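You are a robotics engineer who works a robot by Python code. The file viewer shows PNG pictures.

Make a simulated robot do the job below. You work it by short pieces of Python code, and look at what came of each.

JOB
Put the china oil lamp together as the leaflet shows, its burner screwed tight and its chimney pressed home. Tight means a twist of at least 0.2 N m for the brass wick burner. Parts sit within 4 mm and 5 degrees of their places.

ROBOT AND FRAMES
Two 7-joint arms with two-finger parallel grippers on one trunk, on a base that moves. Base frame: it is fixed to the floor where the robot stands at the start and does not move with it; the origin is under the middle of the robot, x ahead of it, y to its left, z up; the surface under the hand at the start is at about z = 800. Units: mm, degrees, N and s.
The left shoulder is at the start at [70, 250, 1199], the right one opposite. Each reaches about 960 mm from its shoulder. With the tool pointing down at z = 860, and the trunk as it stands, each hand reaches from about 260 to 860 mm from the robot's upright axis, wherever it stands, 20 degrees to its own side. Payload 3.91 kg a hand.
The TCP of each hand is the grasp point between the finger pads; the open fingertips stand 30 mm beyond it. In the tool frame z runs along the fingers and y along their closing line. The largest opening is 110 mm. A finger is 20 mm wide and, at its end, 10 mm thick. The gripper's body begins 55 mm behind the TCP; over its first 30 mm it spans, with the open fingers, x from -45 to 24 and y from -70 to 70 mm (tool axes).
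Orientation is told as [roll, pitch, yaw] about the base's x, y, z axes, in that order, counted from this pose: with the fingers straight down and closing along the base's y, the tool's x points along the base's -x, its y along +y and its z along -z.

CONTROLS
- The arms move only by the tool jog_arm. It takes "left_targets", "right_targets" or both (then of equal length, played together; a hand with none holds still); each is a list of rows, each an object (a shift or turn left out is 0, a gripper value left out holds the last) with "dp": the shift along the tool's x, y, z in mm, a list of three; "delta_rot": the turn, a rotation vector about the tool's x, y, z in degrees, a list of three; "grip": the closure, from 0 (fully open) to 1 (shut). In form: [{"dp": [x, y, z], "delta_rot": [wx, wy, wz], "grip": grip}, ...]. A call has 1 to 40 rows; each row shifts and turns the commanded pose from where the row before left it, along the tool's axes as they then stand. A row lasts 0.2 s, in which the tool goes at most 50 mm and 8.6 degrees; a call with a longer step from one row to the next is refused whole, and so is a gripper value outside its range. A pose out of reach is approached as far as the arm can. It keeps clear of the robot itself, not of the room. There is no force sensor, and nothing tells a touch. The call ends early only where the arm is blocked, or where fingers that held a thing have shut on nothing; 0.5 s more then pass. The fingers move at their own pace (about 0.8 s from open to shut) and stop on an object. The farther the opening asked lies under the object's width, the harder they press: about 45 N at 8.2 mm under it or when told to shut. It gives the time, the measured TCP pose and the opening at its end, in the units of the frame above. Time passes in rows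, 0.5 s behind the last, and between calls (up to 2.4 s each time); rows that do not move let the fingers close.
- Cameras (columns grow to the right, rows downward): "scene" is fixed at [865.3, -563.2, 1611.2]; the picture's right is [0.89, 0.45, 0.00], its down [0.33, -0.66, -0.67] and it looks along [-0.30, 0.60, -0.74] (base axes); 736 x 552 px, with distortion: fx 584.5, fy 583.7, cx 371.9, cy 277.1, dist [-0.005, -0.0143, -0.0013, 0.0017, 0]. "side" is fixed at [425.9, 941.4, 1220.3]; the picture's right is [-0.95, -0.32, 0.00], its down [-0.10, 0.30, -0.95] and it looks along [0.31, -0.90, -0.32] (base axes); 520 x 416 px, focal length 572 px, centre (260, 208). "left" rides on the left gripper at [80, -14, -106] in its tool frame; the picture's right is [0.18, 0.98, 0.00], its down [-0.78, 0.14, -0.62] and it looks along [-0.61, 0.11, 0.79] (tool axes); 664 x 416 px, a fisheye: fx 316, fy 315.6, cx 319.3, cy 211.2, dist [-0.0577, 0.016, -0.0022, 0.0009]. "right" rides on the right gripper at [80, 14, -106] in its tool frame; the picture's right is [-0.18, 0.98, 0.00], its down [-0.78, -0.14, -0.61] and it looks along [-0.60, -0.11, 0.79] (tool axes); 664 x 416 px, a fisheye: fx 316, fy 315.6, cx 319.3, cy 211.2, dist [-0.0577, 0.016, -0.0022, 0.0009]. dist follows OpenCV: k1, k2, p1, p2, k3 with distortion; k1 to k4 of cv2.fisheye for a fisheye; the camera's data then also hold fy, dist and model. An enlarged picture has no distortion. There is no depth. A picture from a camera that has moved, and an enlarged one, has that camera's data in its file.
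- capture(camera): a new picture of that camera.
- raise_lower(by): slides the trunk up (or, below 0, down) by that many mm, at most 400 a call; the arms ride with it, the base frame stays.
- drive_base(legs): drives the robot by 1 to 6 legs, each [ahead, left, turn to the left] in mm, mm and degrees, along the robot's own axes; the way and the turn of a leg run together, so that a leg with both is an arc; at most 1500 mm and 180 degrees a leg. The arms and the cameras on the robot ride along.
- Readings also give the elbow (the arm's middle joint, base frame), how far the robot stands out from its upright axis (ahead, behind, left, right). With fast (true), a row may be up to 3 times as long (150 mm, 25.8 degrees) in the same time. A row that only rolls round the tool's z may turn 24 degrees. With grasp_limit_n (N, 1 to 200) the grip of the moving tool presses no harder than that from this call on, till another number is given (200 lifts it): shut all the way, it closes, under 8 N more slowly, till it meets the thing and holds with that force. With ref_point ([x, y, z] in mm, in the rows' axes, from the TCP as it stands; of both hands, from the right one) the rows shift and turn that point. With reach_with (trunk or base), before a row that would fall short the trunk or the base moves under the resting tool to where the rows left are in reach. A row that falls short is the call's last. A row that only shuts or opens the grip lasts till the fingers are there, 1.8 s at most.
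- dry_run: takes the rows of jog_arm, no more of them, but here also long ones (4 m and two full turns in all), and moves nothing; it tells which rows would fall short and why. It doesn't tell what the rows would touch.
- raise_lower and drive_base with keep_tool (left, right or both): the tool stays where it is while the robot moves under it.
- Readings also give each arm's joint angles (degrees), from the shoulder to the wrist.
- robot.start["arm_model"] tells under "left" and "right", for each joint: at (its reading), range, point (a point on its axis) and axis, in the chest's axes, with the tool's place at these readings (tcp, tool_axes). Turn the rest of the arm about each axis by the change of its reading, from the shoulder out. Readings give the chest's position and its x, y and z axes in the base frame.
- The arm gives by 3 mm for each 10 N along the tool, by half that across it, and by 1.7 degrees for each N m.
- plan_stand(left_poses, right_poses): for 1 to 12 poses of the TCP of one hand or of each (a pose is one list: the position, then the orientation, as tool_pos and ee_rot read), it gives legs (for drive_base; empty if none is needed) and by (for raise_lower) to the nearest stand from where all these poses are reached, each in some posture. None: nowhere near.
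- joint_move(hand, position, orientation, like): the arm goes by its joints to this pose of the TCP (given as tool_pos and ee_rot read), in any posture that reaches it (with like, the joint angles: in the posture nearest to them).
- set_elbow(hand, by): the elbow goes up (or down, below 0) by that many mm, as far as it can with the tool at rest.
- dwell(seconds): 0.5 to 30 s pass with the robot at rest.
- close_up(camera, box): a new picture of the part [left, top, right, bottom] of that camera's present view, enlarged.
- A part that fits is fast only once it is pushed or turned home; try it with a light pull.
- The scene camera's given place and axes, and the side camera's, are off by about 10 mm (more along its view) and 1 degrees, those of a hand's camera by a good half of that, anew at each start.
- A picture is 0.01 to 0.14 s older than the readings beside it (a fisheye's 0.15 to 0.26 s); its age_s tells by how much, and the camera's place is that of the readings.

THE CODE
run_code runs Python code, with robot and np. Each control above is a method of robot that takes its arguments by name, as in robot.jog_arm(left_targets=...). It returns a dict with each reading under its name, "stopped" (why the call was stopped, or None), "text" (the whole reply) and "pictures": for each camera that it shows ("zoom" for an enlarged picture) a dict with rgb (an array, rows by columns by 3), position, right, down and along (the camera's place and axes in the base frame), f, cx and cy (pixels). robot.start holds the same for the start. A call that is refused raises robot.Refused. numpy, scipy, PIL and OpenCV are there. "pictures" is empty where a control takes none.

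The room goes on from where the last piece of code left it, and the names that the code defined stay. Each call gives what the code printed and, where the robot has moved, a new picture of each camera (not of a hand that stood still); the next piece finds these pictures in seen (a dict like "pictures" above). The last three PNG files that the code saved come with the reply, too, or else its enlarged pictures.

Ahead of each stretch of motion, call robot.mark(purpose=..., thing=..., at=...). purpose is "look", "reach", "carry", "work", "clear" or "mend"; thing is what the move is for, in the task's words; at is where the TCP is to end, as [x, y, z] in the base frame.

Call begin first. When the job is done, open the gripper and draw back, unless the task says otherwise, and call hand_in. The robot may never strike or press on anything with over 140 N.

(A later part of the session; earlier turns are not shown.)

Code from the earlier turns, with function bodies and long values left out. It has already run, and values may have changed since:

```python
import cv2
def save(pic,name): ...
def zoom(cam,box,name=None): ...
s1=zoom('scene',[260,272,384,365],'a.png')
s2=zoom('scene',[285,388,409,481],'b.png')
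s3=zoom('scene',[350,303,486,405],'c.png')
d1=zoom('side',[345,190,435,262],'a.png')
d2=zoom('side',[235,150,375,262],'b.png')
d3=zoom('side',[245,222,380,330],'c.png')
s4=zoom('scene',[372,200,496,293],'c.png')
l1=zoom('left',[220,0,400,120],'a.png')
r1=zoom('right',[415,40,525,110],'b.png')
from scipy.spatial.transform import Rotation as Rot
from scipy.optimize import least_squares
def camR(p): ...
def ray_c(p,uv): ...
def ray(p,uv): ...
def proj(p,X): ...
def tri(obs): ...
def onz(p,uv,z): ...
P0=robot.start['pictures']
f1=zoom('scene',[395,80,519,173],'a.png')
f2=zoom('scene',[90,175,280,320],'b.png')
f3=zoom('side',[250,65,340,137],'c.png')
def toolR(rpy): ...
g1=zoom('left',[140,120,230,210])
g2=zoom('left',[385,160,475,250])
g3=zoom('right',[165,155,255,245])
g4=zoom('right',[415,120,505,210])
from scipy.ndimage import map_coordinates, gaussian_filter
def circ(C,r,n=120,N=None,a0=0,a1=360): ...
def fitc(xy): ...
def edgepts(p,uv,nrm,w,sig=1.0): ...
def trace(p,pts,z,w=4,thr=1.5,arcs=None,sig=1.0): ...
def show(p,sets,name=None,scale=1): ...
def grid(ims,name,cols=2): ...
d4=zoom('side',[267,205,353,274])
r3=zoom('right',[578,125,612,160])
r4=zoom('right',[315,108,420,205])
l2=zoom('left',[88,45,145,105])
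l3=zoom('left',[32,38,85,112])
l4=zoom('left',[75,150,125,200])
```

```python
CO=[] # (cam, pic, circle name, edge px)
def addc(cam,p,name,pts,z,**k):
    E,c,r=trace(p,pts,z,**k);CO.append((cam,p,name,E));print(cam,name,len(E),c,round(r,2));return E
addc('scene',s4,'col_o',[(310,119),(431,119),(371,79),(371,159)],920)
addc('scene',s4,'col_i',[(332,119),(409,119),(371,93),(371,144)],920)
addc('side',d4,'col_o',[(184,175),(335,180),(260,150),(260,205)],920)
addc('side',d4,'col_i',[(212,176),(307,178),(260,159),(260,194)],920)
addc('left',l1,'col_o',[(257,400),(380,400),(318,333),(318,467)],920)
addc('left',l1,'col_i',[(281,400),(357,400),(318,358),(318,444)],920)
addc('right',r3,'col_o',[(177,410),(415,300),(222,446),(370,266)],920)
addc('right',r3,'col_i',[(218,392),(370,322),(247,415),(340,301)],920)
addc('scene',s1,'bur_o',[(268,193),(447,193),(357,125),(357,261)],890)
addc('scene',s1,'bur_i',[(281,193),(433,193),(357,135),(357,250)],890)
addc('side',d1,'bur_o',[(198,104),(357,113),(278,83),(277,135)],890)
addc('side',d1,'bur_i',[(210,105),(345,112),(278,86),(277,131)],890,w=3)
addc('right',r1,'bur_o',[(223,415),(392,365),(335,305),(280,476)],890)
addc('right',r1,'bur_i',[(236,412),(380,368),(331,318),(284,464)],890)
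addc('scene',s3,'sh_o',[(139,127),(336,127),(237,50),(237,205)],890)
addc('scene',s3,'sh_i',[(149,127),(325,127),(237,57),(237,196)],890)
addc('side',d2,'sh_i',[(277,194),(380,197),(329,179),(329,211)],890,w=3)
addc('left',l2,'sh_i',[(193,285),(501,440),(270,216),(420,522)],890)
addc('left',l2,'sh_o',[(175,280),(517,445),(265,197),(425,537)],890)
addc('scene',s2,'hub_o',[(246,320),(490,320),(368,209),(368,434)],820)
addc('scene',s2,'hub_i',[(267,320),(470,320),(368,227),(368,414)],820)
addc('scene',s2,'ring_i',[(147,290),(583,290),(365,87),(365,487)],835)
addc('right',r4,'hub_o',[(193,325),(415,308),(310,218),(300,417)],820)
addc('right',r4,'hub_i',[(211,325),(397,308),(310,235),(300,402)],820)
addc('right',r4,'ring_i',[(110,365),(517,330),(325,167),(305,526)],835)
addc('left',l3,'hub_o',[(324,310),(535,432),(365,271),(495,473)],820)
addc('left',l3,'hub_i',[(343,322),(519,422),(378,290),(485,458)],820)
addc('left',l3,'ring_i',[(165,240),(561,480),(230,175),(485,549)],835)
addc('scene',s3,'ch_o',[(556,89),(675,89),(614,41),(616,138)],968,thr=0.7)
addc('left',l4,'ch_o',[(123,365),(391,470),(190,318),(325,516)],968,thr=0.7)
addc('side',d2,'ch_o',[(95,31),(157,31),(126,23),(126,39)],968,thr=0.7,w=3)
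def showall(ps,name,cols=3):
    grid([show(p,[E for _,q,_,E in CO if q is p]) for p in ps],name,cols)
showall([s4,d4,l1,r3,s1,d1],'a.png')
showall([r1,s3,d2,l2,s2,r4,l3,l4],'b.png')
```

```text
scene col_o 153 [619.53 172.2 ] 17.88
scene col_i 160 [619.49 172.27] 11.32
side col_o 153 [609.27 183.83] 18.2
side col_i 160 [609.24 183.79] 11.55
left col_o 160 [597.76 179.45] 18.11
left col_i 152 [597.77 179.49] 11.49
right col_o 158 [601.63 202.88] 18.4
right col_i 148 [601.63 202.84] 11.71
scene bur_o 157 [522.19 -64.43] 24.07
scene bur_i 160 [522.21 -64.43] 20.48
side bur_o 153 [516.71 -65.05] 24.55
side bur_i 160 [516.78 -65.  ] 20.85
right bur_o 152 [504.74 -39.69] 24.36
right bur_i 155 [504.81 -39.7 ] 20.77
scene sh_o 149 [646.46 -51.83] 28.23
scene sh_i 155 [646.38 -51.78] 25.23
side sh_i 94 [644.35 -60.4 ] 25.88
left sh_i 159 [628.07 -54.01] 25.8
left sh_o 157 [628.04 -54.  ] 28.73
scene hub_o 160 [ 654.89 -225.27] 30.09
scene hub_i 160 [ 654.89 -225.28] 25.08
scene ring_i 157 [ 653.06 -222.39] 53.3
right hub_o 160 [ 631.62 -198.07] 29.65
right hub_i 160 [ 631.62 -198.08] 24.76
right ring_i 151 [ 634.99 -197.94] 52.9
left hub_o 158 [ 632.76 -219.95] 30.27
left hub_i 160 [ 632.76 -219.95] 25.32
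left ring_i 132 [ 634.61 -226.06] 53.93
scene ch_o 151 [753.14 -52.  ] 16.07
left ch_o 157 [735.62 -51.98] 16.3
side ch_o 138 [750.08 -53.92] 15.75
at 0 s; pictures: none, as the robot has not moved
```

View /workdir/runs/start0/a.png

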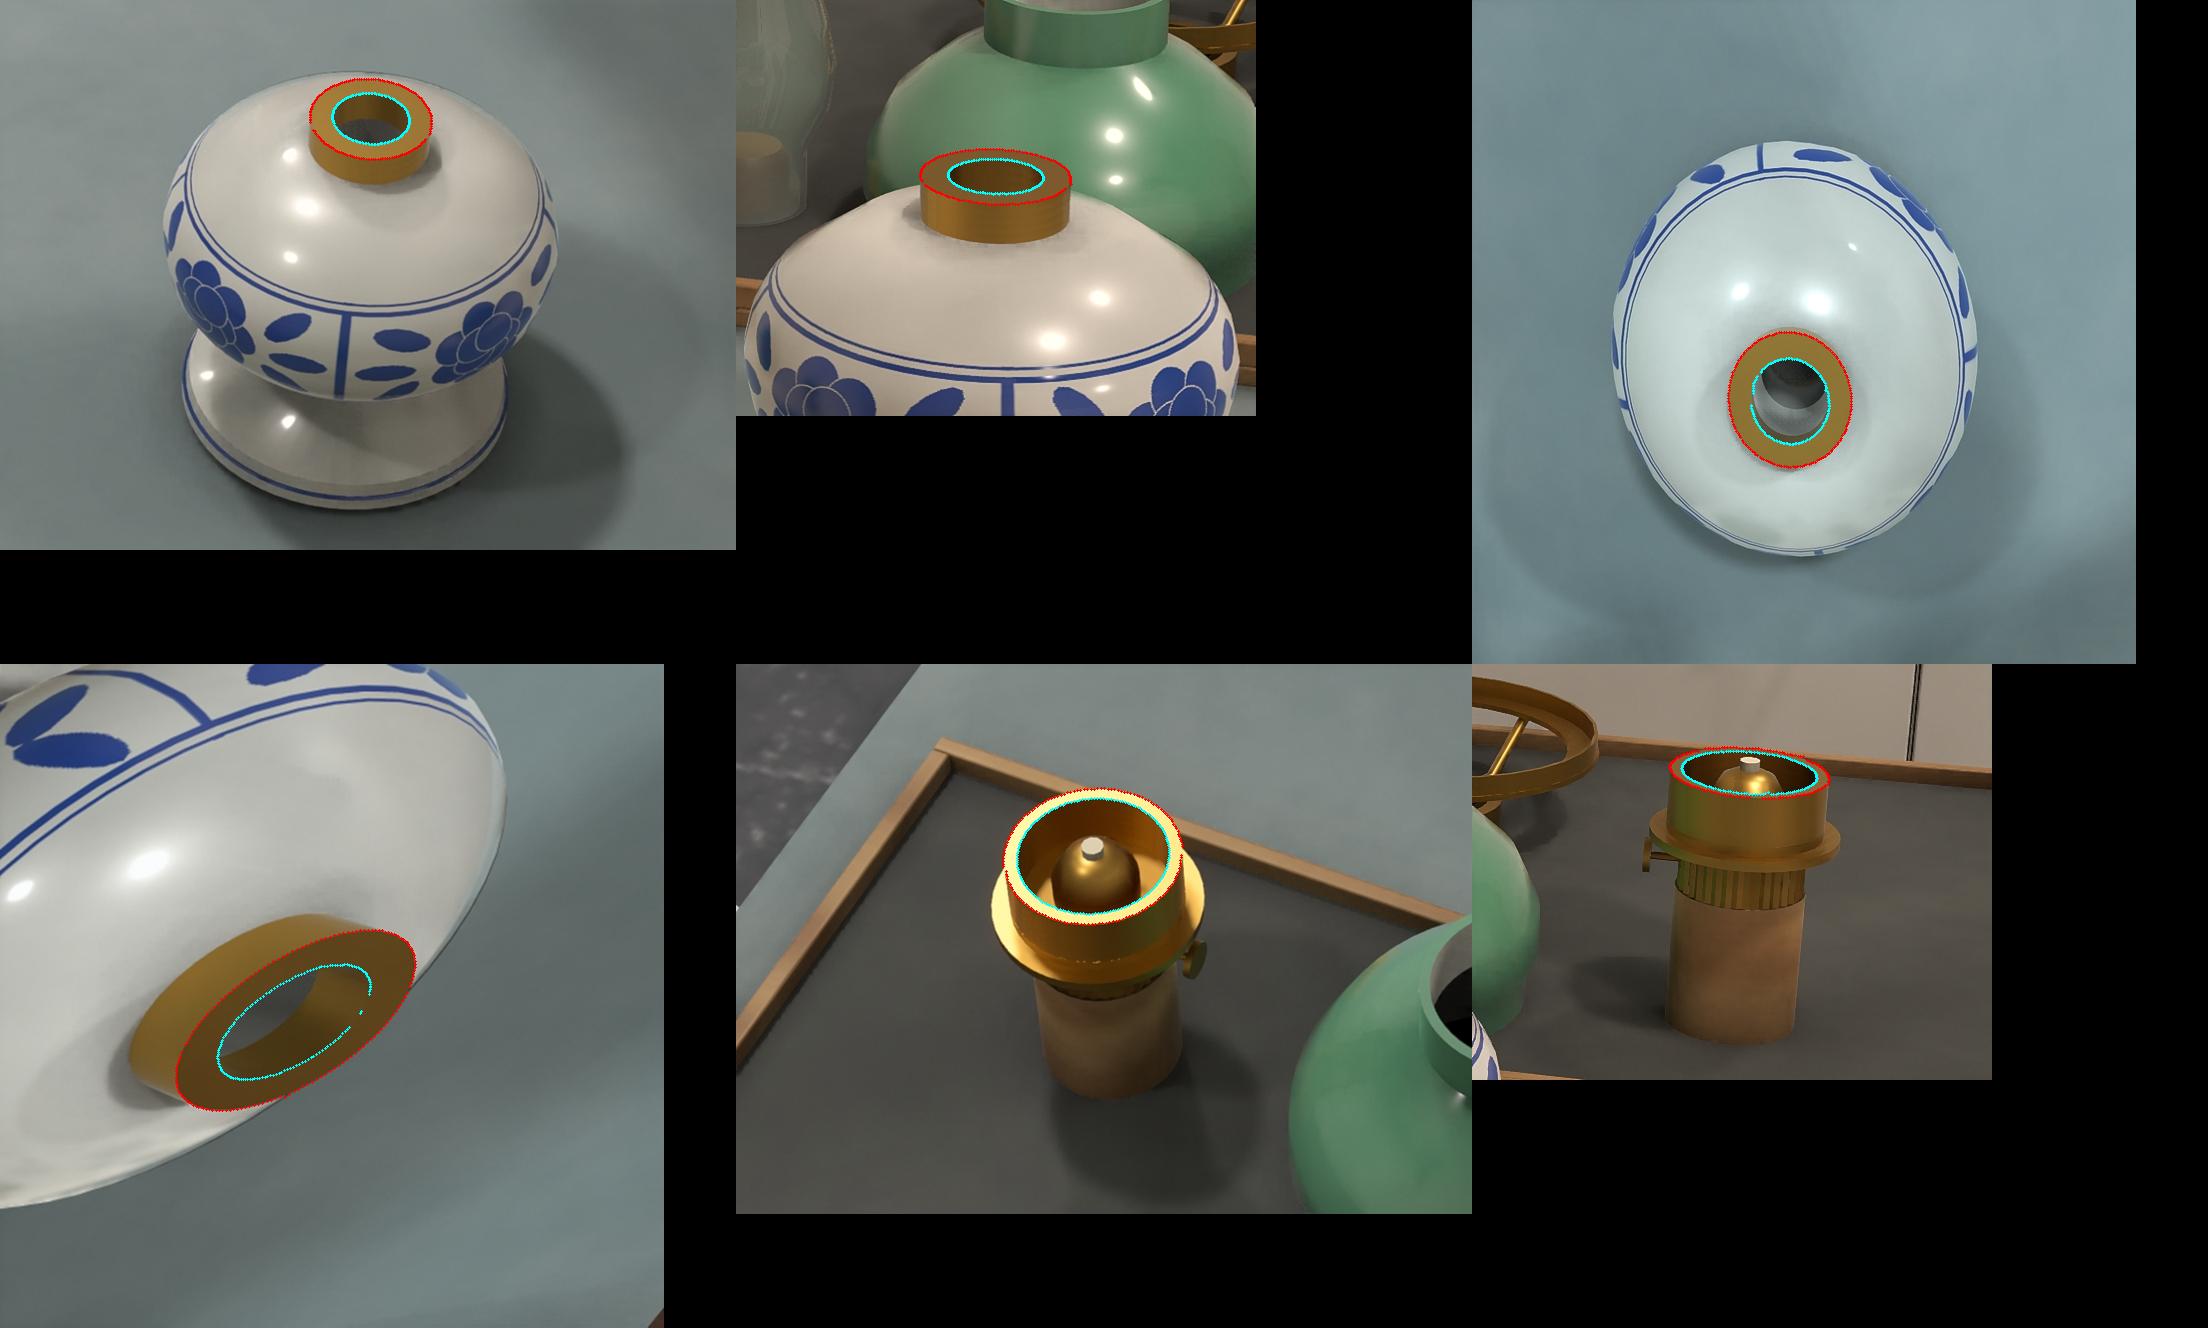

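```python
import os
print(os.getcwd(),[(f,os.path.getmtime(f),os.path.getsize(f)) for f in os.listdir('.')])
def zc(cam,u,v,h=None):
    W,H={'scene':(736,552),'side':(520,416)}.get(cam,(664,416))
    if h is None: h={'scene':61,'side':43}.get(cam,25)
    hv=h*H/W if cam in('scene','side') else h
    u=min(max(u,h),W-h);v=min(max(v,hv),H-hv)
    return zoom(cam,[int(u-h),int(v-hv),int(u+h),int(v+hv)])
t_s=[zc('scene',294,286),zc('scene',183,441),zc('scene',540,364),zc('scene',378,157)]
grid([t['rgb'] for t in t_s],'t1.png')
t_d=[zc('side',446,272),zc('side',446,210),zc('side',245,193),zc('side',205,250)]
grid([t['rgb'] for t in t_d],'t2.png')
t_r=[zc('right',492,15,15),zc('right',268,26),zc('right',335,257),zc('left',58,186,15)]
grid([t['rgb'] for t in t_r],'t3.png')
```

```text
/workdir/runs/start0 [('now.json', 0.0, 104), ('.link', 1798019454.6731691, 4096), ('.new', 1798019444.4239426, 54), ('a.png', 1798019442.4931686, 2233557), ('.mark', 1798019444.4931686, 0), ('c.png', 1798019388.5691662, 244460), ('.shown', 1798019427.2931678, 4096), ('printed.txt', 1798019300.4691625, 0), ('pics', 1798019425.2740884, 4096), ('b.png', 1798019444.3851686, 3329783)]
at 0 s; pictures: t1.png, t2.png, t3.png
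```

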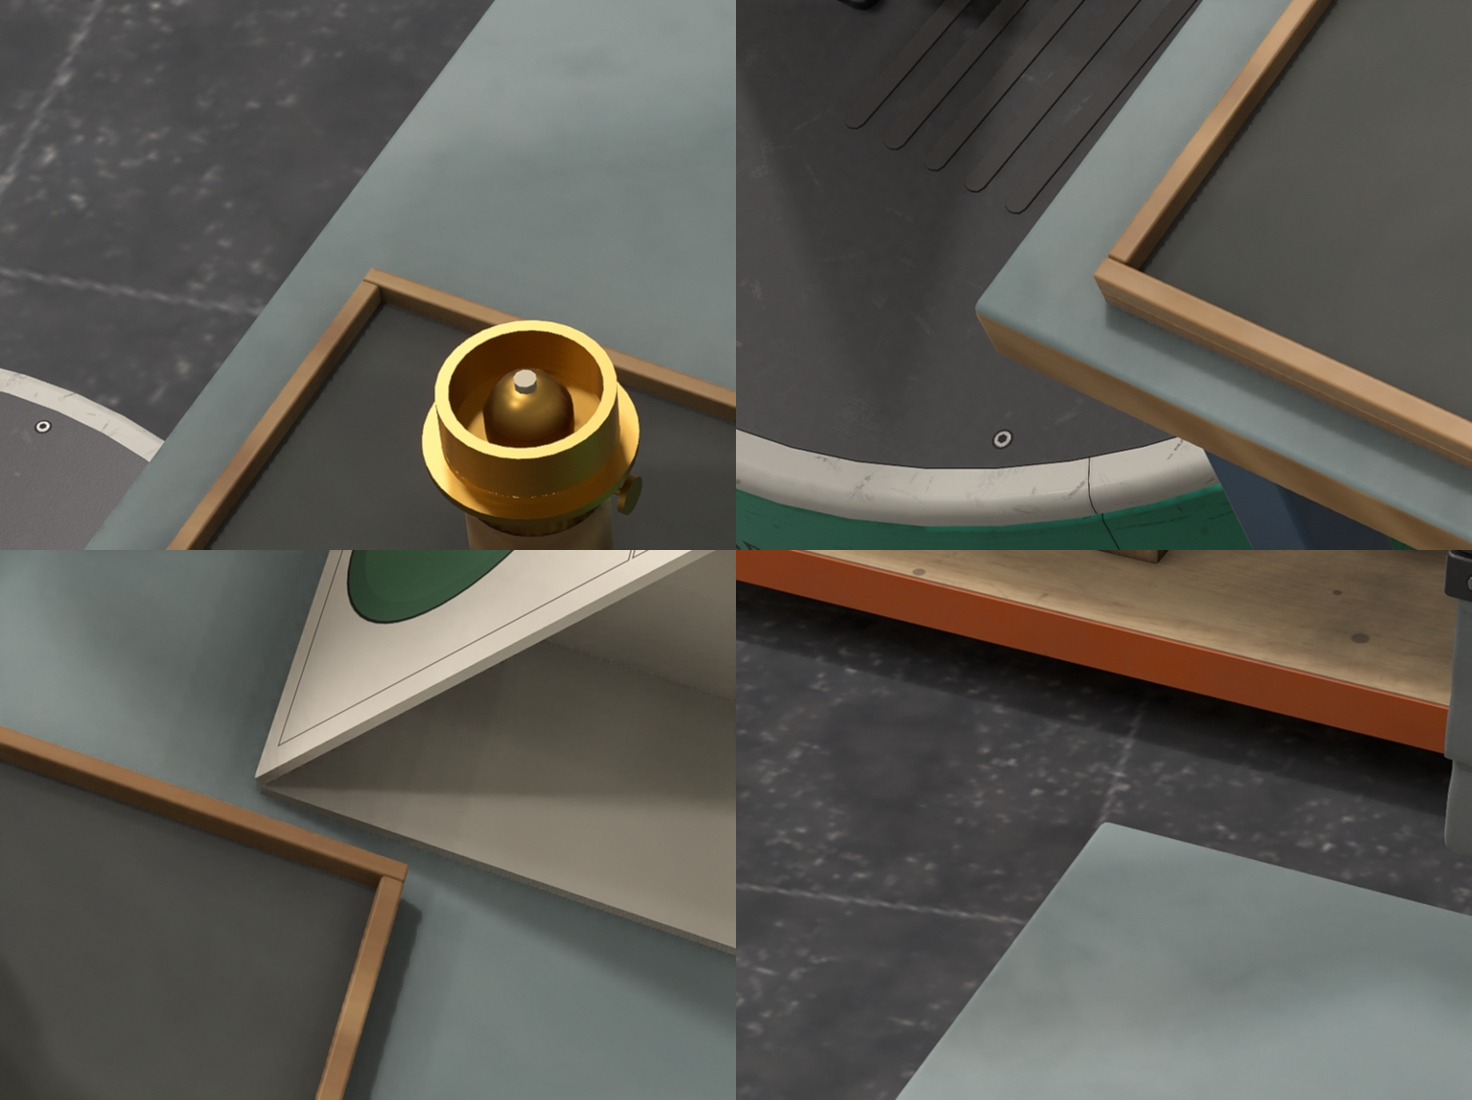

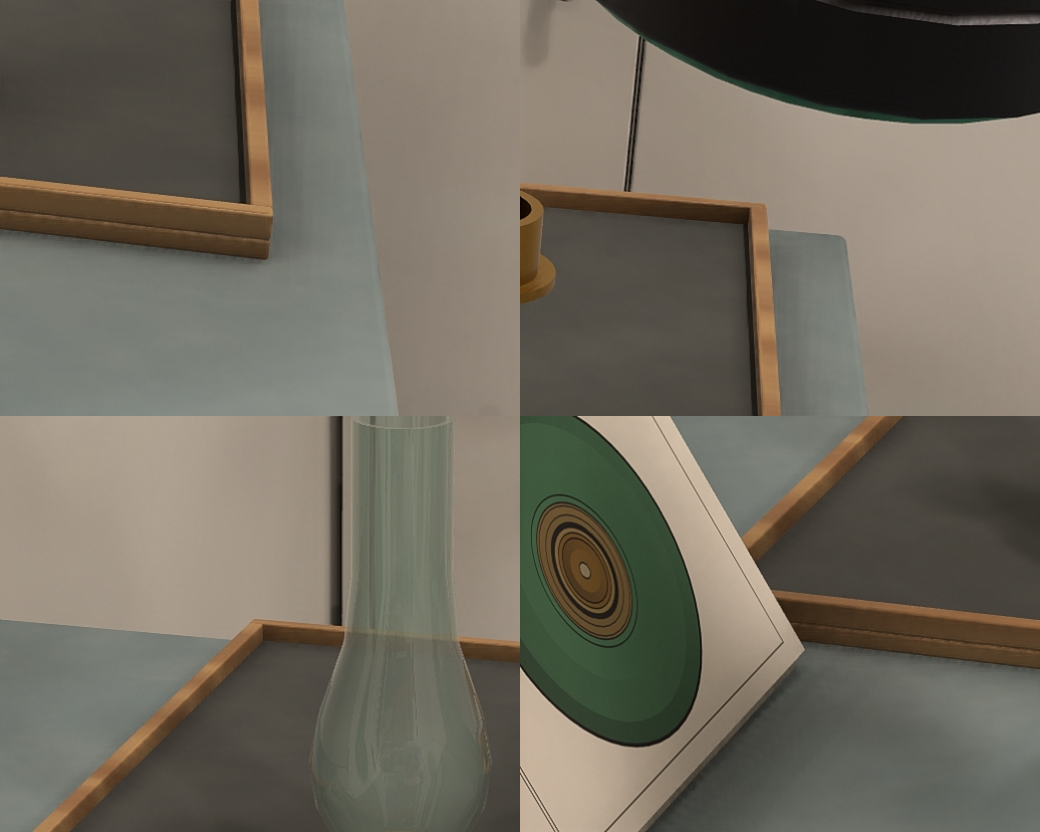

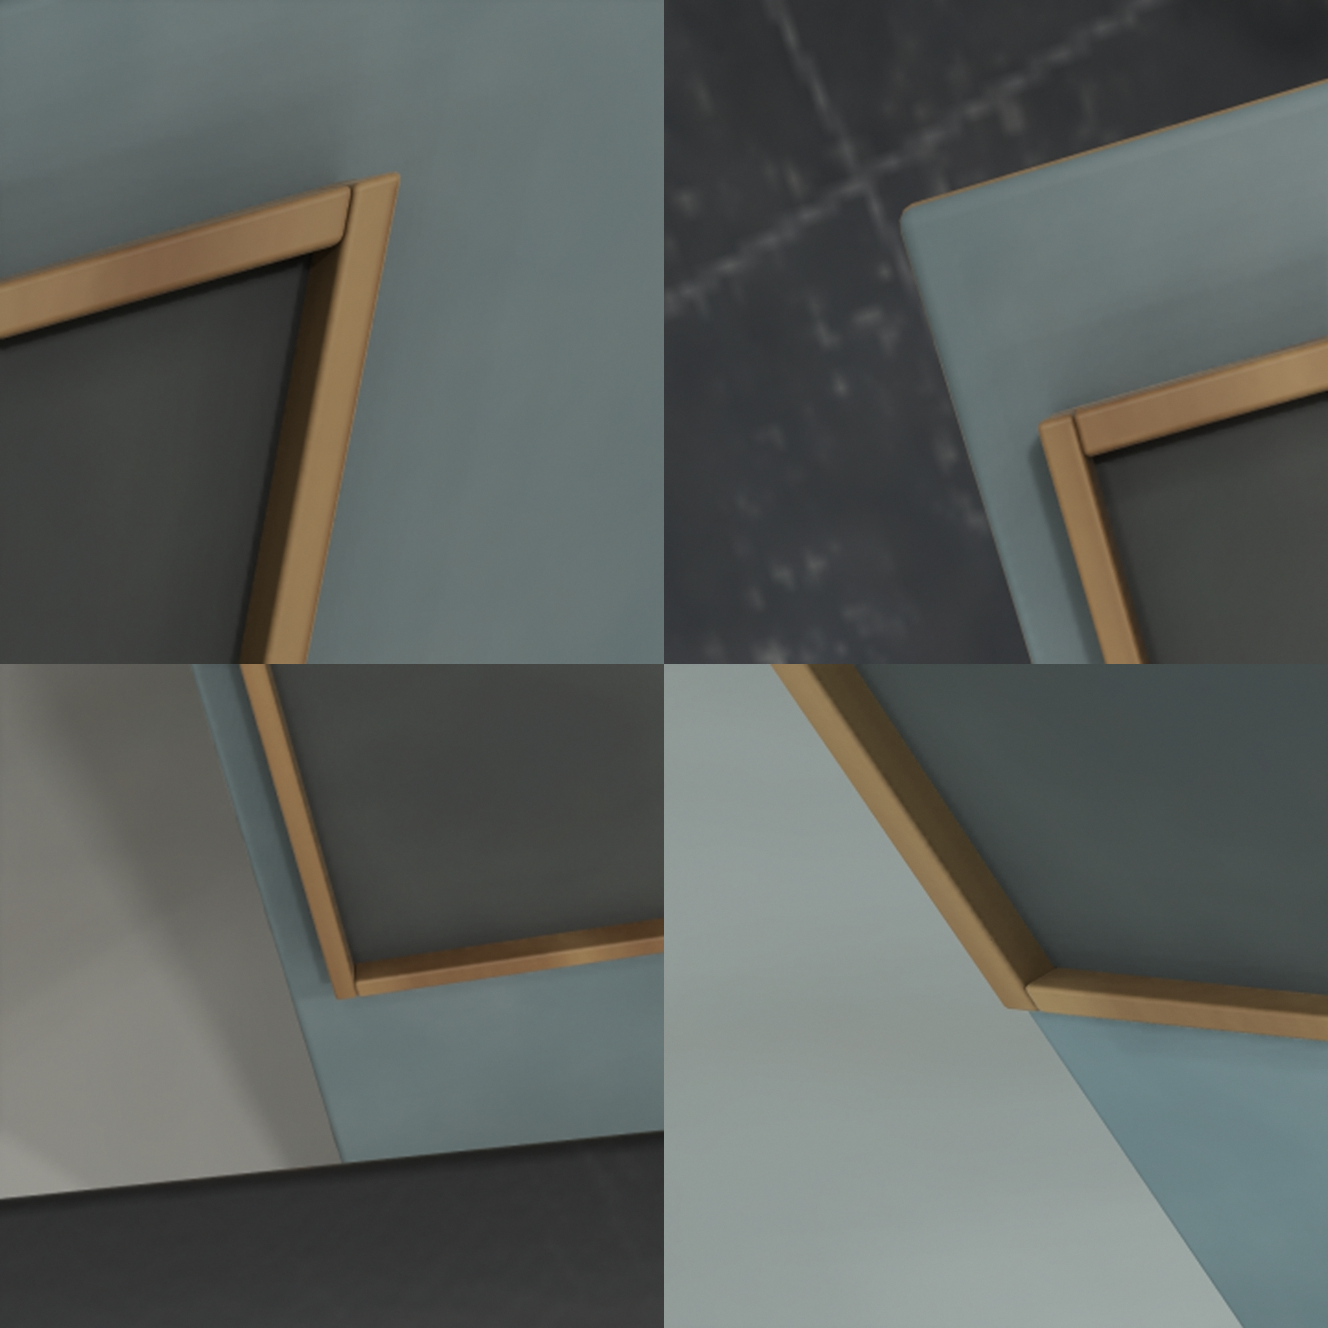

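```python
PO=[] # (cam,pic,point name,uv,sigma px)
for cam,p,n,uv in [('scene',t_s[0],'A',(371,267)),('side',t_d[0],'A',(272,212)),('right',t_r[0],'A',(400,174)),
 ('scene',t_s[1],'B',(358,276)),('side',t_d[1],'B',(246,204)),('right',t_r[1],'B',(376,425)),
 ('scene',t_s[2],'C',(408,315)),('left',g1,'C',(463,572)),
 ('side',t_d[2],'D',(254,203)),('right',t_r[2],'D',(336,335)),('left',t_r[3],'D',(342,344)),
 ('scene',t_s[2],'E',(278,196)),('side',t_d[3],'E',(263,226)),('left',g1,'E',(544,458))]:
    PO.append((cam,p,n,np.array(uv,float),1.5))
FO=[] # (cam,pic,hand,tool point,uv,sigma)
for cam,p,h,x,uv,s in [('left',g1,'left',(10,-55,30),(454,220),4),('left',g1,'left',(-10,-55,30),(472,423),4),
 ('left',g2,'left',(10,55,30),(245,144),4),('left',g2,'left',(-10,55,30),(158,340),4),
 ('right',g3,'right',(10,-55,30),(429,164),4),('right',g3,'right',(-10,-55,30),(514,358),4),
 ('right',g4,'right',(10,55,30),(169,223),4),('right',g4,'right',(-10,55,30),(152,421),4),
 ('scene',f1,'left',(10,55,30),(405,241),2),('scene',f1,'left',(-10,55,30),(474,259),2),('scene',f1,'left',(0,-65,30),(272,486),5),
 ('scene',f2,'right',(10,55,30),(484,236),2),('scene',f2,'right',(-10,55,30),(535,254),2),('scene',f2,'right',(0,-65,30),(243,515),5),
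 ('side',f3,'left',(-10,-55,30),(298,298),2),('side',f3,'left',(10,-55,30),(376,302),2),('side',f3,'left',(0,65,30),(201,392),4)]:
    FO.append((cam,p,h,np.array(x,float),np.array(uv,float),s))
ST={0:{h:(np.array(robot.start[h+'_tool_pos'],float),toolR(robot.start[h+'_ee_rot'])) for h in('left','right')}}
for o in CO+PO+FO: o[1].setdefault('st',0)
def mount(h):
    s=1 if h=='right' else -1
    pos=np.array([80,14.3*s,-105.8]);al=-pos/np.linalg.norm(pos)
    rt=np.cross(al,[0,0,1.]);rt/=np.linalg.norm(rt);dn=np.cross(al,rt)
    return pos,np.array([rt,dn,al]).T
for h in('left','right'):
    print(mount(h)[1].T.round(4).tolist(),(ST[0][h][1].T@camR(P0[h])).T.round(4).tolist())
# circle name -> (xy name, z name, r name)
CD={'col_o':('font','zcol','r_col_o'),'col_i':('font','zcol','r_col_i'),'bur_o':('bur','zbur','r_bur_o'),'bur_i':('bur','zbur','r_bur_i'),
    'sh_o':('sh','zsh','r_sh_o'),'sh_i':('sh','zsh','r_sh_i'),'hub_o':('ring','zhub','r_hub_o'),'hub_i':('ring','zhub','r_hub_i'),
    'ring_i':('ring','zring','r_ring_i'),'ch_o':('ch','zch','r_ch_o')}
V={'font':[605,185],'zcol':[920],'r_col_o':[18],'r_col_i':[11.5],'bur':[512,-50],'zbur':[890],'r_bur_o':[24.3],'r_bur_i':[20.7],
   'sh':[640,-50],'zsh':[890],'r_sh_o':[28.5],'r_sh_i':[25.5],'ring':[640,-215],'zhub':[820],'r_hub_o':[30],'r_hub_i':[25],'zring':[835],'r_ring_i':[53],
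   'ch':[745,-50],'zch':[968],'r_ch_o':[16],'A':[408,24],'B':[408,-330],'C':[880,24],'D':[880,-330],'ztray':[815],'E':[840,50,815]}
V={k:np.array(v,float) for k,v in V.items()}
for c in('scene','side','left','right'): V['cam_'+c]=np.zeros(6)
def rv(w): return cv2.Rodrigues(np.radians(np.array(w,float)))[0]
def handpose(V,st,h):
    T,R=ST[st][h];d=V.get('h_%s_%s'%(h,st),np.zeros(6))
    return T+d[:3],rv(d[3:])@R
FIX={c:(P0[c]['position'].copy(),camR(P0[c])) for c in('scene','side')}
MNT={h:mount(h) for h in('left','right')}
def campose(V,cam,st):
    d=V['cam_'+cam]
    if cam in FIX: o,R=FIX[cam]
    else:
        T,Rt=handpose(V,st,cam);mp,mR=MNT[cam];o=T+Rt@mp;R=Rt@mR
    return o+R@d[:3],R@rv(d[3:])
def cor(p,cam=None):
    cam=cam or p['cam'];o,R=campose(V,cam,p.get('st',0));q=dict(p);q.update(position=o,right=R[:,0],down=R[:,1],along=R[:,2]);return q
def P3(V,n): return V[n] if len(V[n])==3 else np.r_[V[n],V['ztray']]
EXTRA=[]
def solve(verbose=True,hs=(0.6,0.1)):
    for o in CO+PO+FO:
        if o[0] in MNT: V.setdefault('h_%s_%s'%(o[0],o[1]['st']),np.zeros(6))
    for o in FO: V.setdefault('h_%s_%s'%(o[2],o[1]['st']),np.zeros(6))
    keys=list(V);ix=np.cumsum([0]+[len(V[k]) for k in keys])
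    unp=lambda x:{k:x[ix[i]:ix[i+1]] for i,k in enumerate(keys)}
    CR=[ray_c(p,E[::max(1,len(E)//30)]) for _,p,_,E in CO]
    def res(x,parts=False):
        W=unp(x);out=[];cache={}
        def cp(cam,p):
            k=(cam,p['st'] if cam in MNT else 0)
            if k not in cache: cache[k]=campose(W,*k)
            return cache[k]
        for (cam,p,n,E),rc in zip(CO,CR):
            o,R=cp(cam,p);a,b,c=CD[n];d=rc@R.T;t=(W[b][0]-o[2])/d[:,2];X=o+d*t[:,None]
            e=X[:,:2]-W[a];rr=np.linalg.norm(e,axis=1);u=np.c_[e/rr[:,None],0*rr];tg=np.c_[-u[:,1],u[:,0],0*rr]
            m=np.cross(d,tg);m/=np.linalg.norm(m,axis=1,keepdims=True)
            out.append((cam+str(p['st'])+n,(rr-W[c][0])*abs((m*u).sum(1))/0.25))
        for cam,p,n,uv,s in PO:
            o,R=cp(cam,p);c=(P3(W,n)-o)@R;out.append((cam+str(p['st'])+n,(c[:2]/c[2]*p['f']+[p['cx'],p['cy']]-uv)/s))
        for cam,p,h,x_,uv,s in FO:
            o,R=cp(cam,p);T,Rt=handpose(W,p['st'],h);c=(T+Rt@x_-o)@R;out.append((cam+str(p['st'])+'F'+h,(c[:2]/c[2]*p['f']+[p['cx'],p['cy']]-uv)/s))
        for k in keys:
            if k.startswith('cam_'): out.append((k,W[k]/([8,8,14,.8,.8,.8] if k[4:] in FIX else [4,4,6,.5,.5,.5])))
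            if k.startswith('h_'): out.append((k,W[k]/np.repeat(hs,3)))
        for f in EXTRA: out.append(('extra',np.atleast_1d(f(W))))
        return out if parts else np.concatenate([r for _,r in out])
    s=least_squares(res,np.concatenate([V[k] for k in keys]),x_scale='jac')
    s=least_squares(res,s.x,loss='soft_l1',f_scale=2,x_scale='jac')
    V.update(unp(s.x));sd=unp(np.sqrt(np.diag(np.linalg.pinv(s.jac.T@s.jac))))
    if verbose:
        print([(n,round(float(np.sqrt((r**2).mean())),1)) for n,r in res(s.x,True) if np.sqrt((r**2).mean())>0.8])
        for k in keys: print(k,V[k],'+-',sd[k])
    return sd
_=solve()
```

```text
[[0.176, 0.9844, -0.0], [-0.7807, 0.1395, -0.6092], [-0.5997, 0.1072, 0.793]] [[0.1777, 0.9841, 0.0006], [-0.7753, 0.1404, -0.6158], [-0.6061, 0.1089, 0.7879]]
[[-0.176, 0.9844, 0.0], [-0.7807, -0.1395, -0.6092], [-0.5997, -0.1072, 0.793]] [[-0.1781, 0.984, -0.0016], [-0.7756, -0.1414, -0.6152], [-0.6055, -0.1084, 0.7884]]
[('side0sh_i', 0.9), ('side0ch_o', 1.3), ('side0A', 1.2), ('scene0B', 0.9), ('left0C', 0.9), ('left0Fleft', 1.2), ('left0Fleft', 1.0), ('right0Fright', 1.0), ('scene0Fright', 1.4), ('side0Fleft', 0.9), ('cam_scene', 0.8), ('cam_left', 0.9), ('cam_right', 1.3)]
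font [600.54 185.89] +- [0.57 0.71]
zcol [917.99] +- [0.67]
r_col_o [17.87] +- [0.04]
r_col_i [11.35] +- [0.03]
bur [506.68 -51.55] +- [0.5 0.6]
zbur [890.13] +- [0.71]
r_bur_o [23.9] +- [0.06]
r_bur_i [20.36] +- [0.05]
sh [630.21 -40.51] +- [0.55 0.6 ]
zsh [892.27] +- [0.7]
r_sh_o [27.89] +- [0.06]
r_sh_i [25.] +- [0.06]
ring [ 637.44 -208.21] +- [0.68 0.7 ]
zhub [816.57] +- [0.83]
r_hub_o [29.83] +- [0.06]
r_hub_i [24.9] +- [0.06]
zring [837.36] +- [0.8]
r_ring_i [52.55] +- [0.1]
ch [735.48 -39.84] +- [0.64 0.66]
zch [966.82] +- [0.61]
r_ch_o [15.85] +- [0.05]
A [403.76  22.62] +- [0.59 0.71]
B [ 420.63 -314.59] +- [0.74 0.9 ]
C [860.65  45.98] +- [0.91 0.88]
D [ 877.64 -292.31] +- [1.11 0.98]
ztray [814.04] +- [0.87]
E [818.73  69.57 811.58] +- [0.81 0.83 0.91]
cam_scene [-4.39 -2.41 24.05  0.68 -0.3  -0.13] +- [1.32 1.05 1.54 0.06 0.08 0.08]
cam_side [ 3.07 -0.86  4.73 -0.32  0.36  0.05] +- [1.6  0.96 1.95 0.04 0.09 0.05]
cam_left [ 3.82 -1.95  5.65 -0.72  0.39 -0.15] +- [0.37 0.34 0.35 0.11 0.11 0.1 ]
cam_right [-3.73 -2.25  3.53 -1.18 -0.68 -0.46] +- [0.4  0.37 0.4  0.12 0.12 0.1 ]
h_left_0 [-0.18 -0.79 -0.17 -0.   -0.02  0.  ] +- [0.55 0.71 0.49 0.09 0.1  0.09]
h_right_0 [ 0.23  0.78  0.18 -0.04 -0.03 -0.  ] +- [0.56 0.71 0.49 0.1  0.1  0.09]
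at 0 s; pictures: none, as the robot has not moved
```

```python
for h in('left','right'):
    s=1 if h=='right' else -1
    al=np.array([-0.6058,-0.1087*s,0.7882]);al/=np.linalg.norm(al);rt=np.cross(al,[0,0,1.]);rt/=np.linalg.norm(rt)
    MNT[h]=(np.array([80,14.3*s,-105.8]),np.array([rt,np.cross(al,rt),al]).T)
solve(False);print({k:V[k] for k in V})
def rz(p,cam,uv,ax):
    """closest approach of the ray to a vertical axis: radius, height"""
    q=cor(p,cam);d=ray(q,uv);o=q['position'];t=((np.array(ax)-o[:2])*d[:,:2]).sum(1)/(d[:,:2]**2).sum(1);X=o+d*t[:,None]
    return np.c_[np.linalg.norm(X[:,:2]-ax,axis=1),X[:,2]]
def zfront(p,cam,uv,ax,r,back=False):
    q=cor(p,cam);d=ray(q,uv);o=q['position'];e=o[:2]-ax
    a=(d[:,:2]**2).sum(1);b=d[:,:2]@e;c=e@e-r*r;t=(-b+(1 if back else -1)*np.sqrt(b*b-a*c))/a
    return (o+d*t[:,None])[:,2]
F=V['font'];B=V['bur']
print('font belly',rz(d3,'side',[(89,155),(407,170)],F))
print('font foot',rz(d3,'side',[(108,315),(377,325)],F))
print('foot front z',zfront(d3,'side',[(243,390),(243,378),(243,362)],F,54))
print('collar bottom',zfront(d4,'side',[(260,243)],F,17.87))
print('flange',rz(d1,'side',[(177,163),(369,175)],B),'knurl',rz(d1,'side',[(204,210),(333,220)],B),'holder',rz(d1,'side',[(193,350),(323,358)],B))
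print('flange top/bot',zfront(d1,'side',[(272,199),(272,209)],B,29),'cup bottom',zfront(d1,'side',[(272,189)],B,23.9),'knurl bottom, holder bottom',zfront(d1,'side',[(267,246),(258,380)],B,19.8))
print('knob',rz(d1,'side',[(171,190),(175,173),(174,208)],B), tri([(cor(d1,'side'),(174.5,190.5)),(cor(s1,'scene'),(459,295))]))
print('wick top',tri([(cor(s1,'scene'),(357,180)),(cor(d1,'side'),(278,96)),(cor(r1,'right'),(312,397))]))
C=V['ch']
print('chim',rz(d2,'side',[(95,31),(157,31),(90,160),(159,160),(68,245),(179,245),(85,295),(162,297),(85,328),(162,330)],C))
print('chim bottom',zfront(d2,'side',[(123,344)],C,20), 'peg',tri([(cor(s3,'scene'),(562,394)),(cor(d2,'side'),(122,294))]))
S=V['sh']
print('shade',rz(d2,'side',[(272,225),(385,228),(198,310),(453,310)],S),zfront(d2,'side',[(328,246)],S,27.9))
G=V['ring']
print('ring',rz(d2,'side',[(266,182),(491,193),(490,207)],G))
d5=zoom('side',[265,262,351,331]);d6=zoom('side',[292,175,378,244]);d7=zoom('side',[225,190,311,259])
s5=zoom('scene',[335,303,459,396])
grid([d5['rgb'],d6['rgb'],d7['rgb'],s5['rgb']],'a.png')
```

```text
{'font': array([600.54, 185.89]), 'zcol': array([918.]), 'r_col_o': array([17.87]), 'r_col_i': array([11.35]), 'bur': array([506.69, -51.55]), 'zbur': array([890.14]), 'r_bur_o': array([23.9]), 'r_bur_i': array([20.36]), 'sh': array([630.21, -40.51]), 'zsh': array([892.28]), 'r_sh_o': array([27.89]), 'r_sh_i': array([25.]), 'ring': array([ 637.45, -208.2 ]), 'zhub': array([816.58]), 'r_hub_o': array([29.83]), 'r_hub_i': array([24.9]), 'zring': array([837.37]), 'r_ring_i': array([52.55]), 'ch': array([735.48, -39.84]), 'zch': array([966.84]), 'r_ch_o': array([15.85]), 'A': array([403.77,  22.61]), 'B': array([ 420.64, -314.59]), 'C': array([860.66,  45.98]), 'D': array([ 877.66, -292.31]), 'ztray': array([814.05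]), 'E': array([818.73,  69.57, 811.6 ]), 'cam_scene': array([-4.39, -2.42, 24.05,  0.68, -0.3 , -0.13]), 'cam_side': array([ 3.09, -0.86,  4.73, -0.32,  0.36,  0.05]), 'cam_left': array([ 3.82, -2.03,  5.63, -0.28,  0.36, -0.12]), 'cam_right': array([-3.73, -2.3 ,  3.51, -0.74, -0.66, -0.49]), 'h_left_0': array([-0.18, -0.79, -0.16, -0.01, -0.  ,  0.  ]), 'h_right_0': array([ 0.23,  0.78,  0.17, -0.04, -0.02, -0.  ])}
font belly [[ 59.93 873.36]
 [ 60.49 872.45]]
font foot [[ 52.1  804.83]
 [ 52.45 805.92]]
foot front z [803.81 808.8  815.42]
collar bottom [908.1]
flange [[ 28.81 869.89]
 [ 29.24 871.05]] knurl [[ 19.54 854.92]
 [ 19.71 855.19]] holder [[ 19.75 807.43]
 [ 20.34 808.85]]
flange top/bot [870.8 867.6] cup bottom [872.17] knurl bottom, holder bottom [852.08 807.5 ]
knob [[ 30.06 860.83]
 [ 29.21 866.55]
 [ 28.76 854.91]] (array([535.64, -49.96, 860.15]), array([0.03, 0.03]))
wick top (array([506.7 , -51.37, 894.14]), array([0.29, 0.17, 0.27]))
chim [[ 14.92 966.51]
 [ 15.76 966.67]
 [ 17.35 899.63]
 [ 17.5  899.85]
 [ 28.58 854.14]
 [ 28.24 854.52]
 [ 19.88 826.64]
 [ 19.88 825.83]
 [ 19.88 808.31]
 [ 20.1  807.49]]
chim bottom [807.55] peg (array([735.96, -39.77, 827.14]), array([0.29, 0.29]))
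shade [[ 27.24 875.53]
 [ 28.26 876.29]
 [ 63.05 829.95]
 [ 63.56 835.89]] [875.32]
ring [[ 63.4  844.73]
 [ 63.91 844.12]
 [ 63.86 835.76]]
at 0 s; pictures: a.png
```

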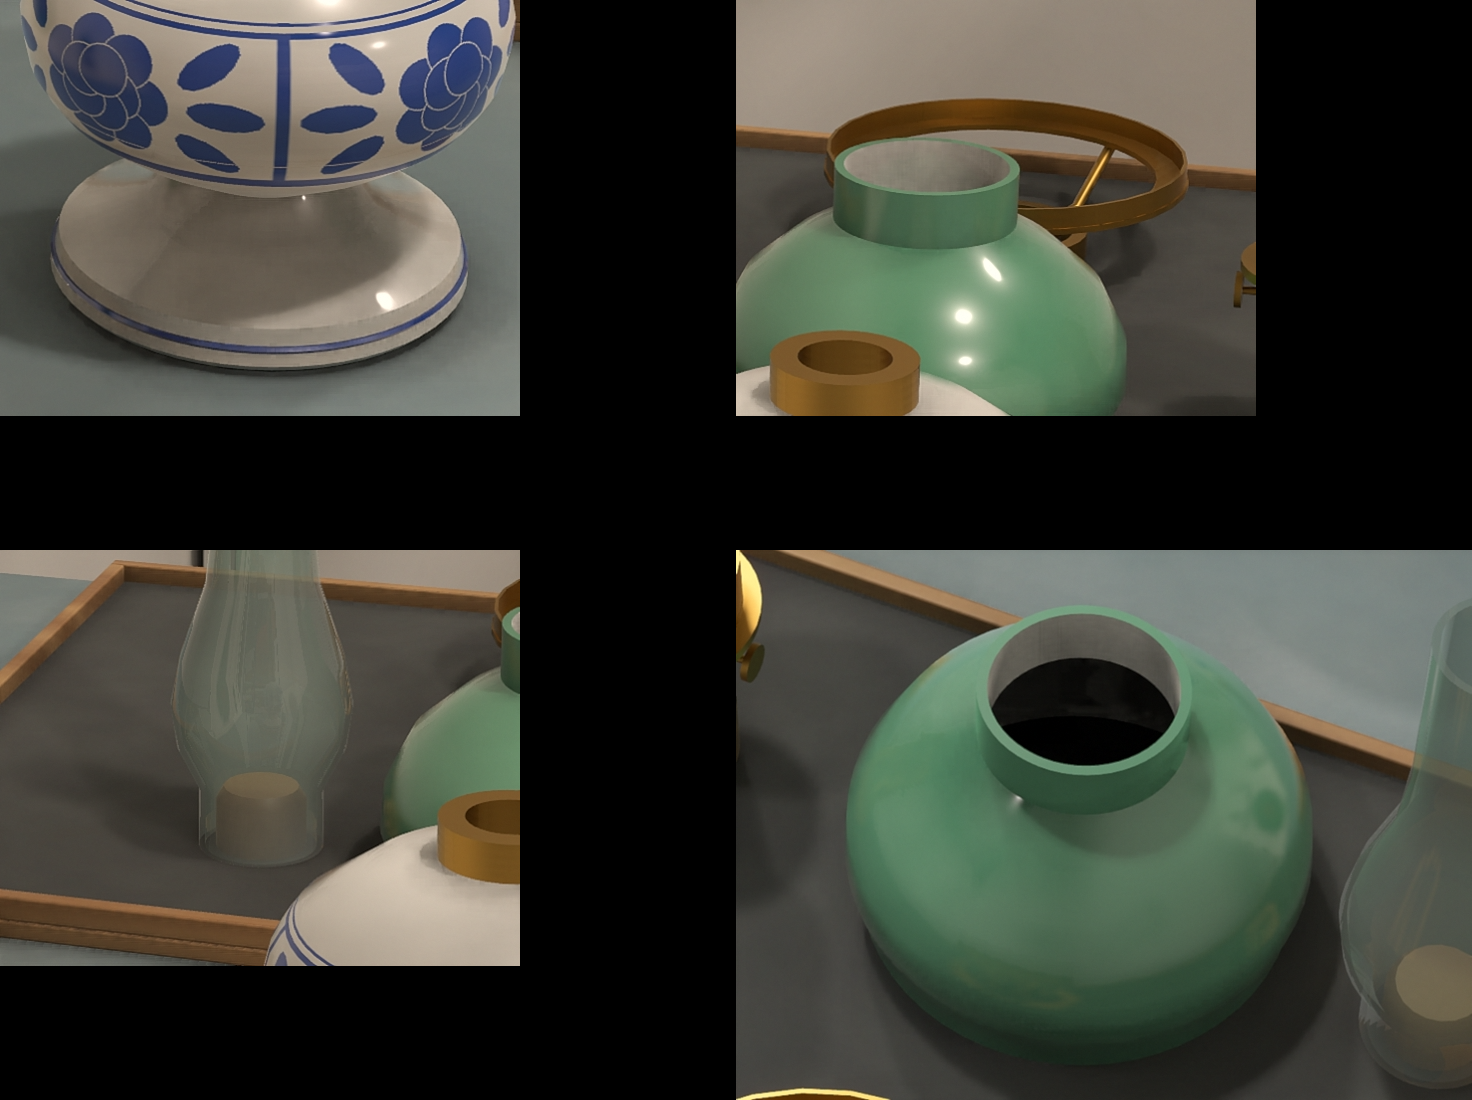

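```python
from scipy.spatial.transform import Slerp
CMD={h:[np.array(robot.start[h+'_tool_pos'],float),toolR([0,0,0]),0.0] for h in('left','right')}
def G_(mm): return float(np.clip(1-mm/110,0,1))
def rounded(P,rad):
    P=[np.array(p,float) for p in P];out=[P[0]]
    for i in range(1,len(P)-1):
        a,b,c=P[i-1],P[i],P[i+1];la,lc=np.linalg.norm(a-b),np.linalg.norm(c-b)
        r=rad[i-1] if hasattr(rad,'__len__') else rad
        ra=min(r,la*(1 if i==1 else .5));rc=min(r,lc*(1 if i==len(P)-2 else .5))
        s=b+(a-b)/la*ra;e=b+(c-b)/lc*rc
        for t in np.linspace(0,1,21): out.append((1-t)**2*s+2*t*(1-t)*b+t*t*e)
    out.append(P[-1]);return np.array(out)
def plan(h,way,R=None,grip=None,n=None,v=32,w=6.5,rad=40,rspan=(0,1),gspan=(0,1),start=None):
    p0,R0,g0=start or CMD[h];R=R0 if R is None else R;g=g0 if grip is None else grip
    D=rounded([p0]+list(way),rad);s=np.r_[0,np.cumsum(np.linalg.norm(np.diff(D,axis=0),axis=1))];L=s[-1]
    dr=Rot.from_matrix(R0.T@R).as_rotvec(degrees=True)
    if n is None: n=int(max(2,np.ceil(1.34*max(L/v,np.linalg.norm(dr)/w/(rspan[1]-rspan[0])))))
    t=np.arange(1,n+1)/n;a=.25
    u=np.where(t<a,t*t/(2*a),np.where(t>1-a,1-a-(1-t)**2/(2*a),t-a/2))/(1-a)
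    out=[]
    for x in u:
        p=np.array([np.interp(x*L,s,D[:,k]) for k in range(3)])
        fr=np.clip((x-rspan[0])/(rspan[1]-rspan[0]),0,1)
        out.append((p,R0@rv(dr*fr),g if x>=gspan[0] else g0))
    return out
def rows(h,poses,start=None):
    p,R,g=start or CMD[h];out=[]
    for q,Q,gg in poses:
        out.append({'dp':[round(float(x),4) for x in R.T@(q-p)],'delta_rot':[round(float(x),4) for x in Rot.from_matrix(R.T@Q).as_rotvec(degrees=True)],'grip':float(gg)});p,R=q,Q
    return out
STN=0;LOG=[]
def rpy(R): return Rot.from_matrix(R@np.diag([-1.,1,-1])).as_euler('xyz',degrees=True)
def note_state(r,hs=('left','right')):
    global STN,last
    last=r;STN+=1
    ST[STN]={h:(np.array(r[h+'_tool_pos'],float),toolR(r[h+'_ee_rot'])) for h in('left','right')}
    LOG.append((STN,{h:[np.copy(x) for x in CMD[h]] for h in CMD},{k:v for k,v in r.items() if k!='pictures'}))
    print('state',STN,'t',r['time_s'],'stopped',r['stopped'],'chest z',r['chest position'][2])
    for h in hs:
        print(h,'cmd',CMD[h][0],rpy(CMD[h][1]),'read',r[h+'_tool_pos'],r[h+'_ee_rot'],'open',r[h+'_opening'],'q',r[h+'_joint angles'])
    if r['stopped']: print(r['text'])
def go(left=None,right=None,**k):
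    a={};P={h:list(p) for h,p in(('left',left),('right',right)) if p}
    n=max(len(p) for p in P.values())
    for h,p in P.items():
        p+= [p[-1]]*(n-len(p));a[h+'_targets']=rows(h,p)
    r=robot.jog_arm(**a,**k)
    for h,p in P.items(): CMD[h]=list(p[-1])
    note_state(r,list(P));return r
def zoom(cam,box,name=None):
    p=robot.close_up(camera=cam,box=box)['pictures']['zoom'];p['cam']=cam;p['st']=STN
    if name: save(p,name)
    return p
def Y(yaw): return toolR([0,0,yaw])
seq=[([506.7,-51.5,903],20),([600,186,1020],50),([600,186,970],50),([600,186,970],-100),([600,186,970],-260),([600,186,1020],-100),([637,-208,839],0),([600,186,1020],0),([735,-40,950],0),([735,-40,1100],0),([600,186,1140],0),([630,-40,908],0),([630,-40,1200],0),([600,186,1220],0),([600,186,1069],0)]
print(robot.dry_run(right_targets=rows('right',[(np.array(p,float),Y(y),0) for p,y in seq[:7]]))['text'])
print(robot.dry_run(right_targets=rows('right',[(np.array(p,float),Y(y),0) for p,y in seq[6:]]))['text'])
RL=toolR([0,-35,-50]);print(RL[:,2])
print(robot.dry_run(left_targets=rows('left',plan('left',[[420,370,990]],RL)))['text'])
print(robot.plan_stand(right_poses=[list(p)+[0,0,y] for p,y in seq[:3]+seq[6:]]))
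```

```text
right hand would fall short: row 2, 3, 4, 5, 6, 7 (row 2: the arm would meet the other arm; short by 92.0 mm and 10.0 degrees; another posture of the arm reaches the last pose; with reach_with the robot looks for a place from which the rows are in reach)
right hand would fall short: row 2, 3, 5, 6, 8, 9 (row 2: the arm would meet the other arm; short by 112.0 mm and 0.0 degrees; the last pose is in reach with the trunk moved by 250.0 mm; with reach_with the robot looks for a place from which the rows are in reach)
[ 0.37 -0.44 -0.82]
every row is in reach
{'stopped': None, 'text': 'legs: [[75.0, 75.0, 0.0]]\nby: 0.0', 'legs': [[75.0, 75.0, 0.0]], 'by': 0.0, 'pictures': {}}
at 0 s; pictures: scene, side
```

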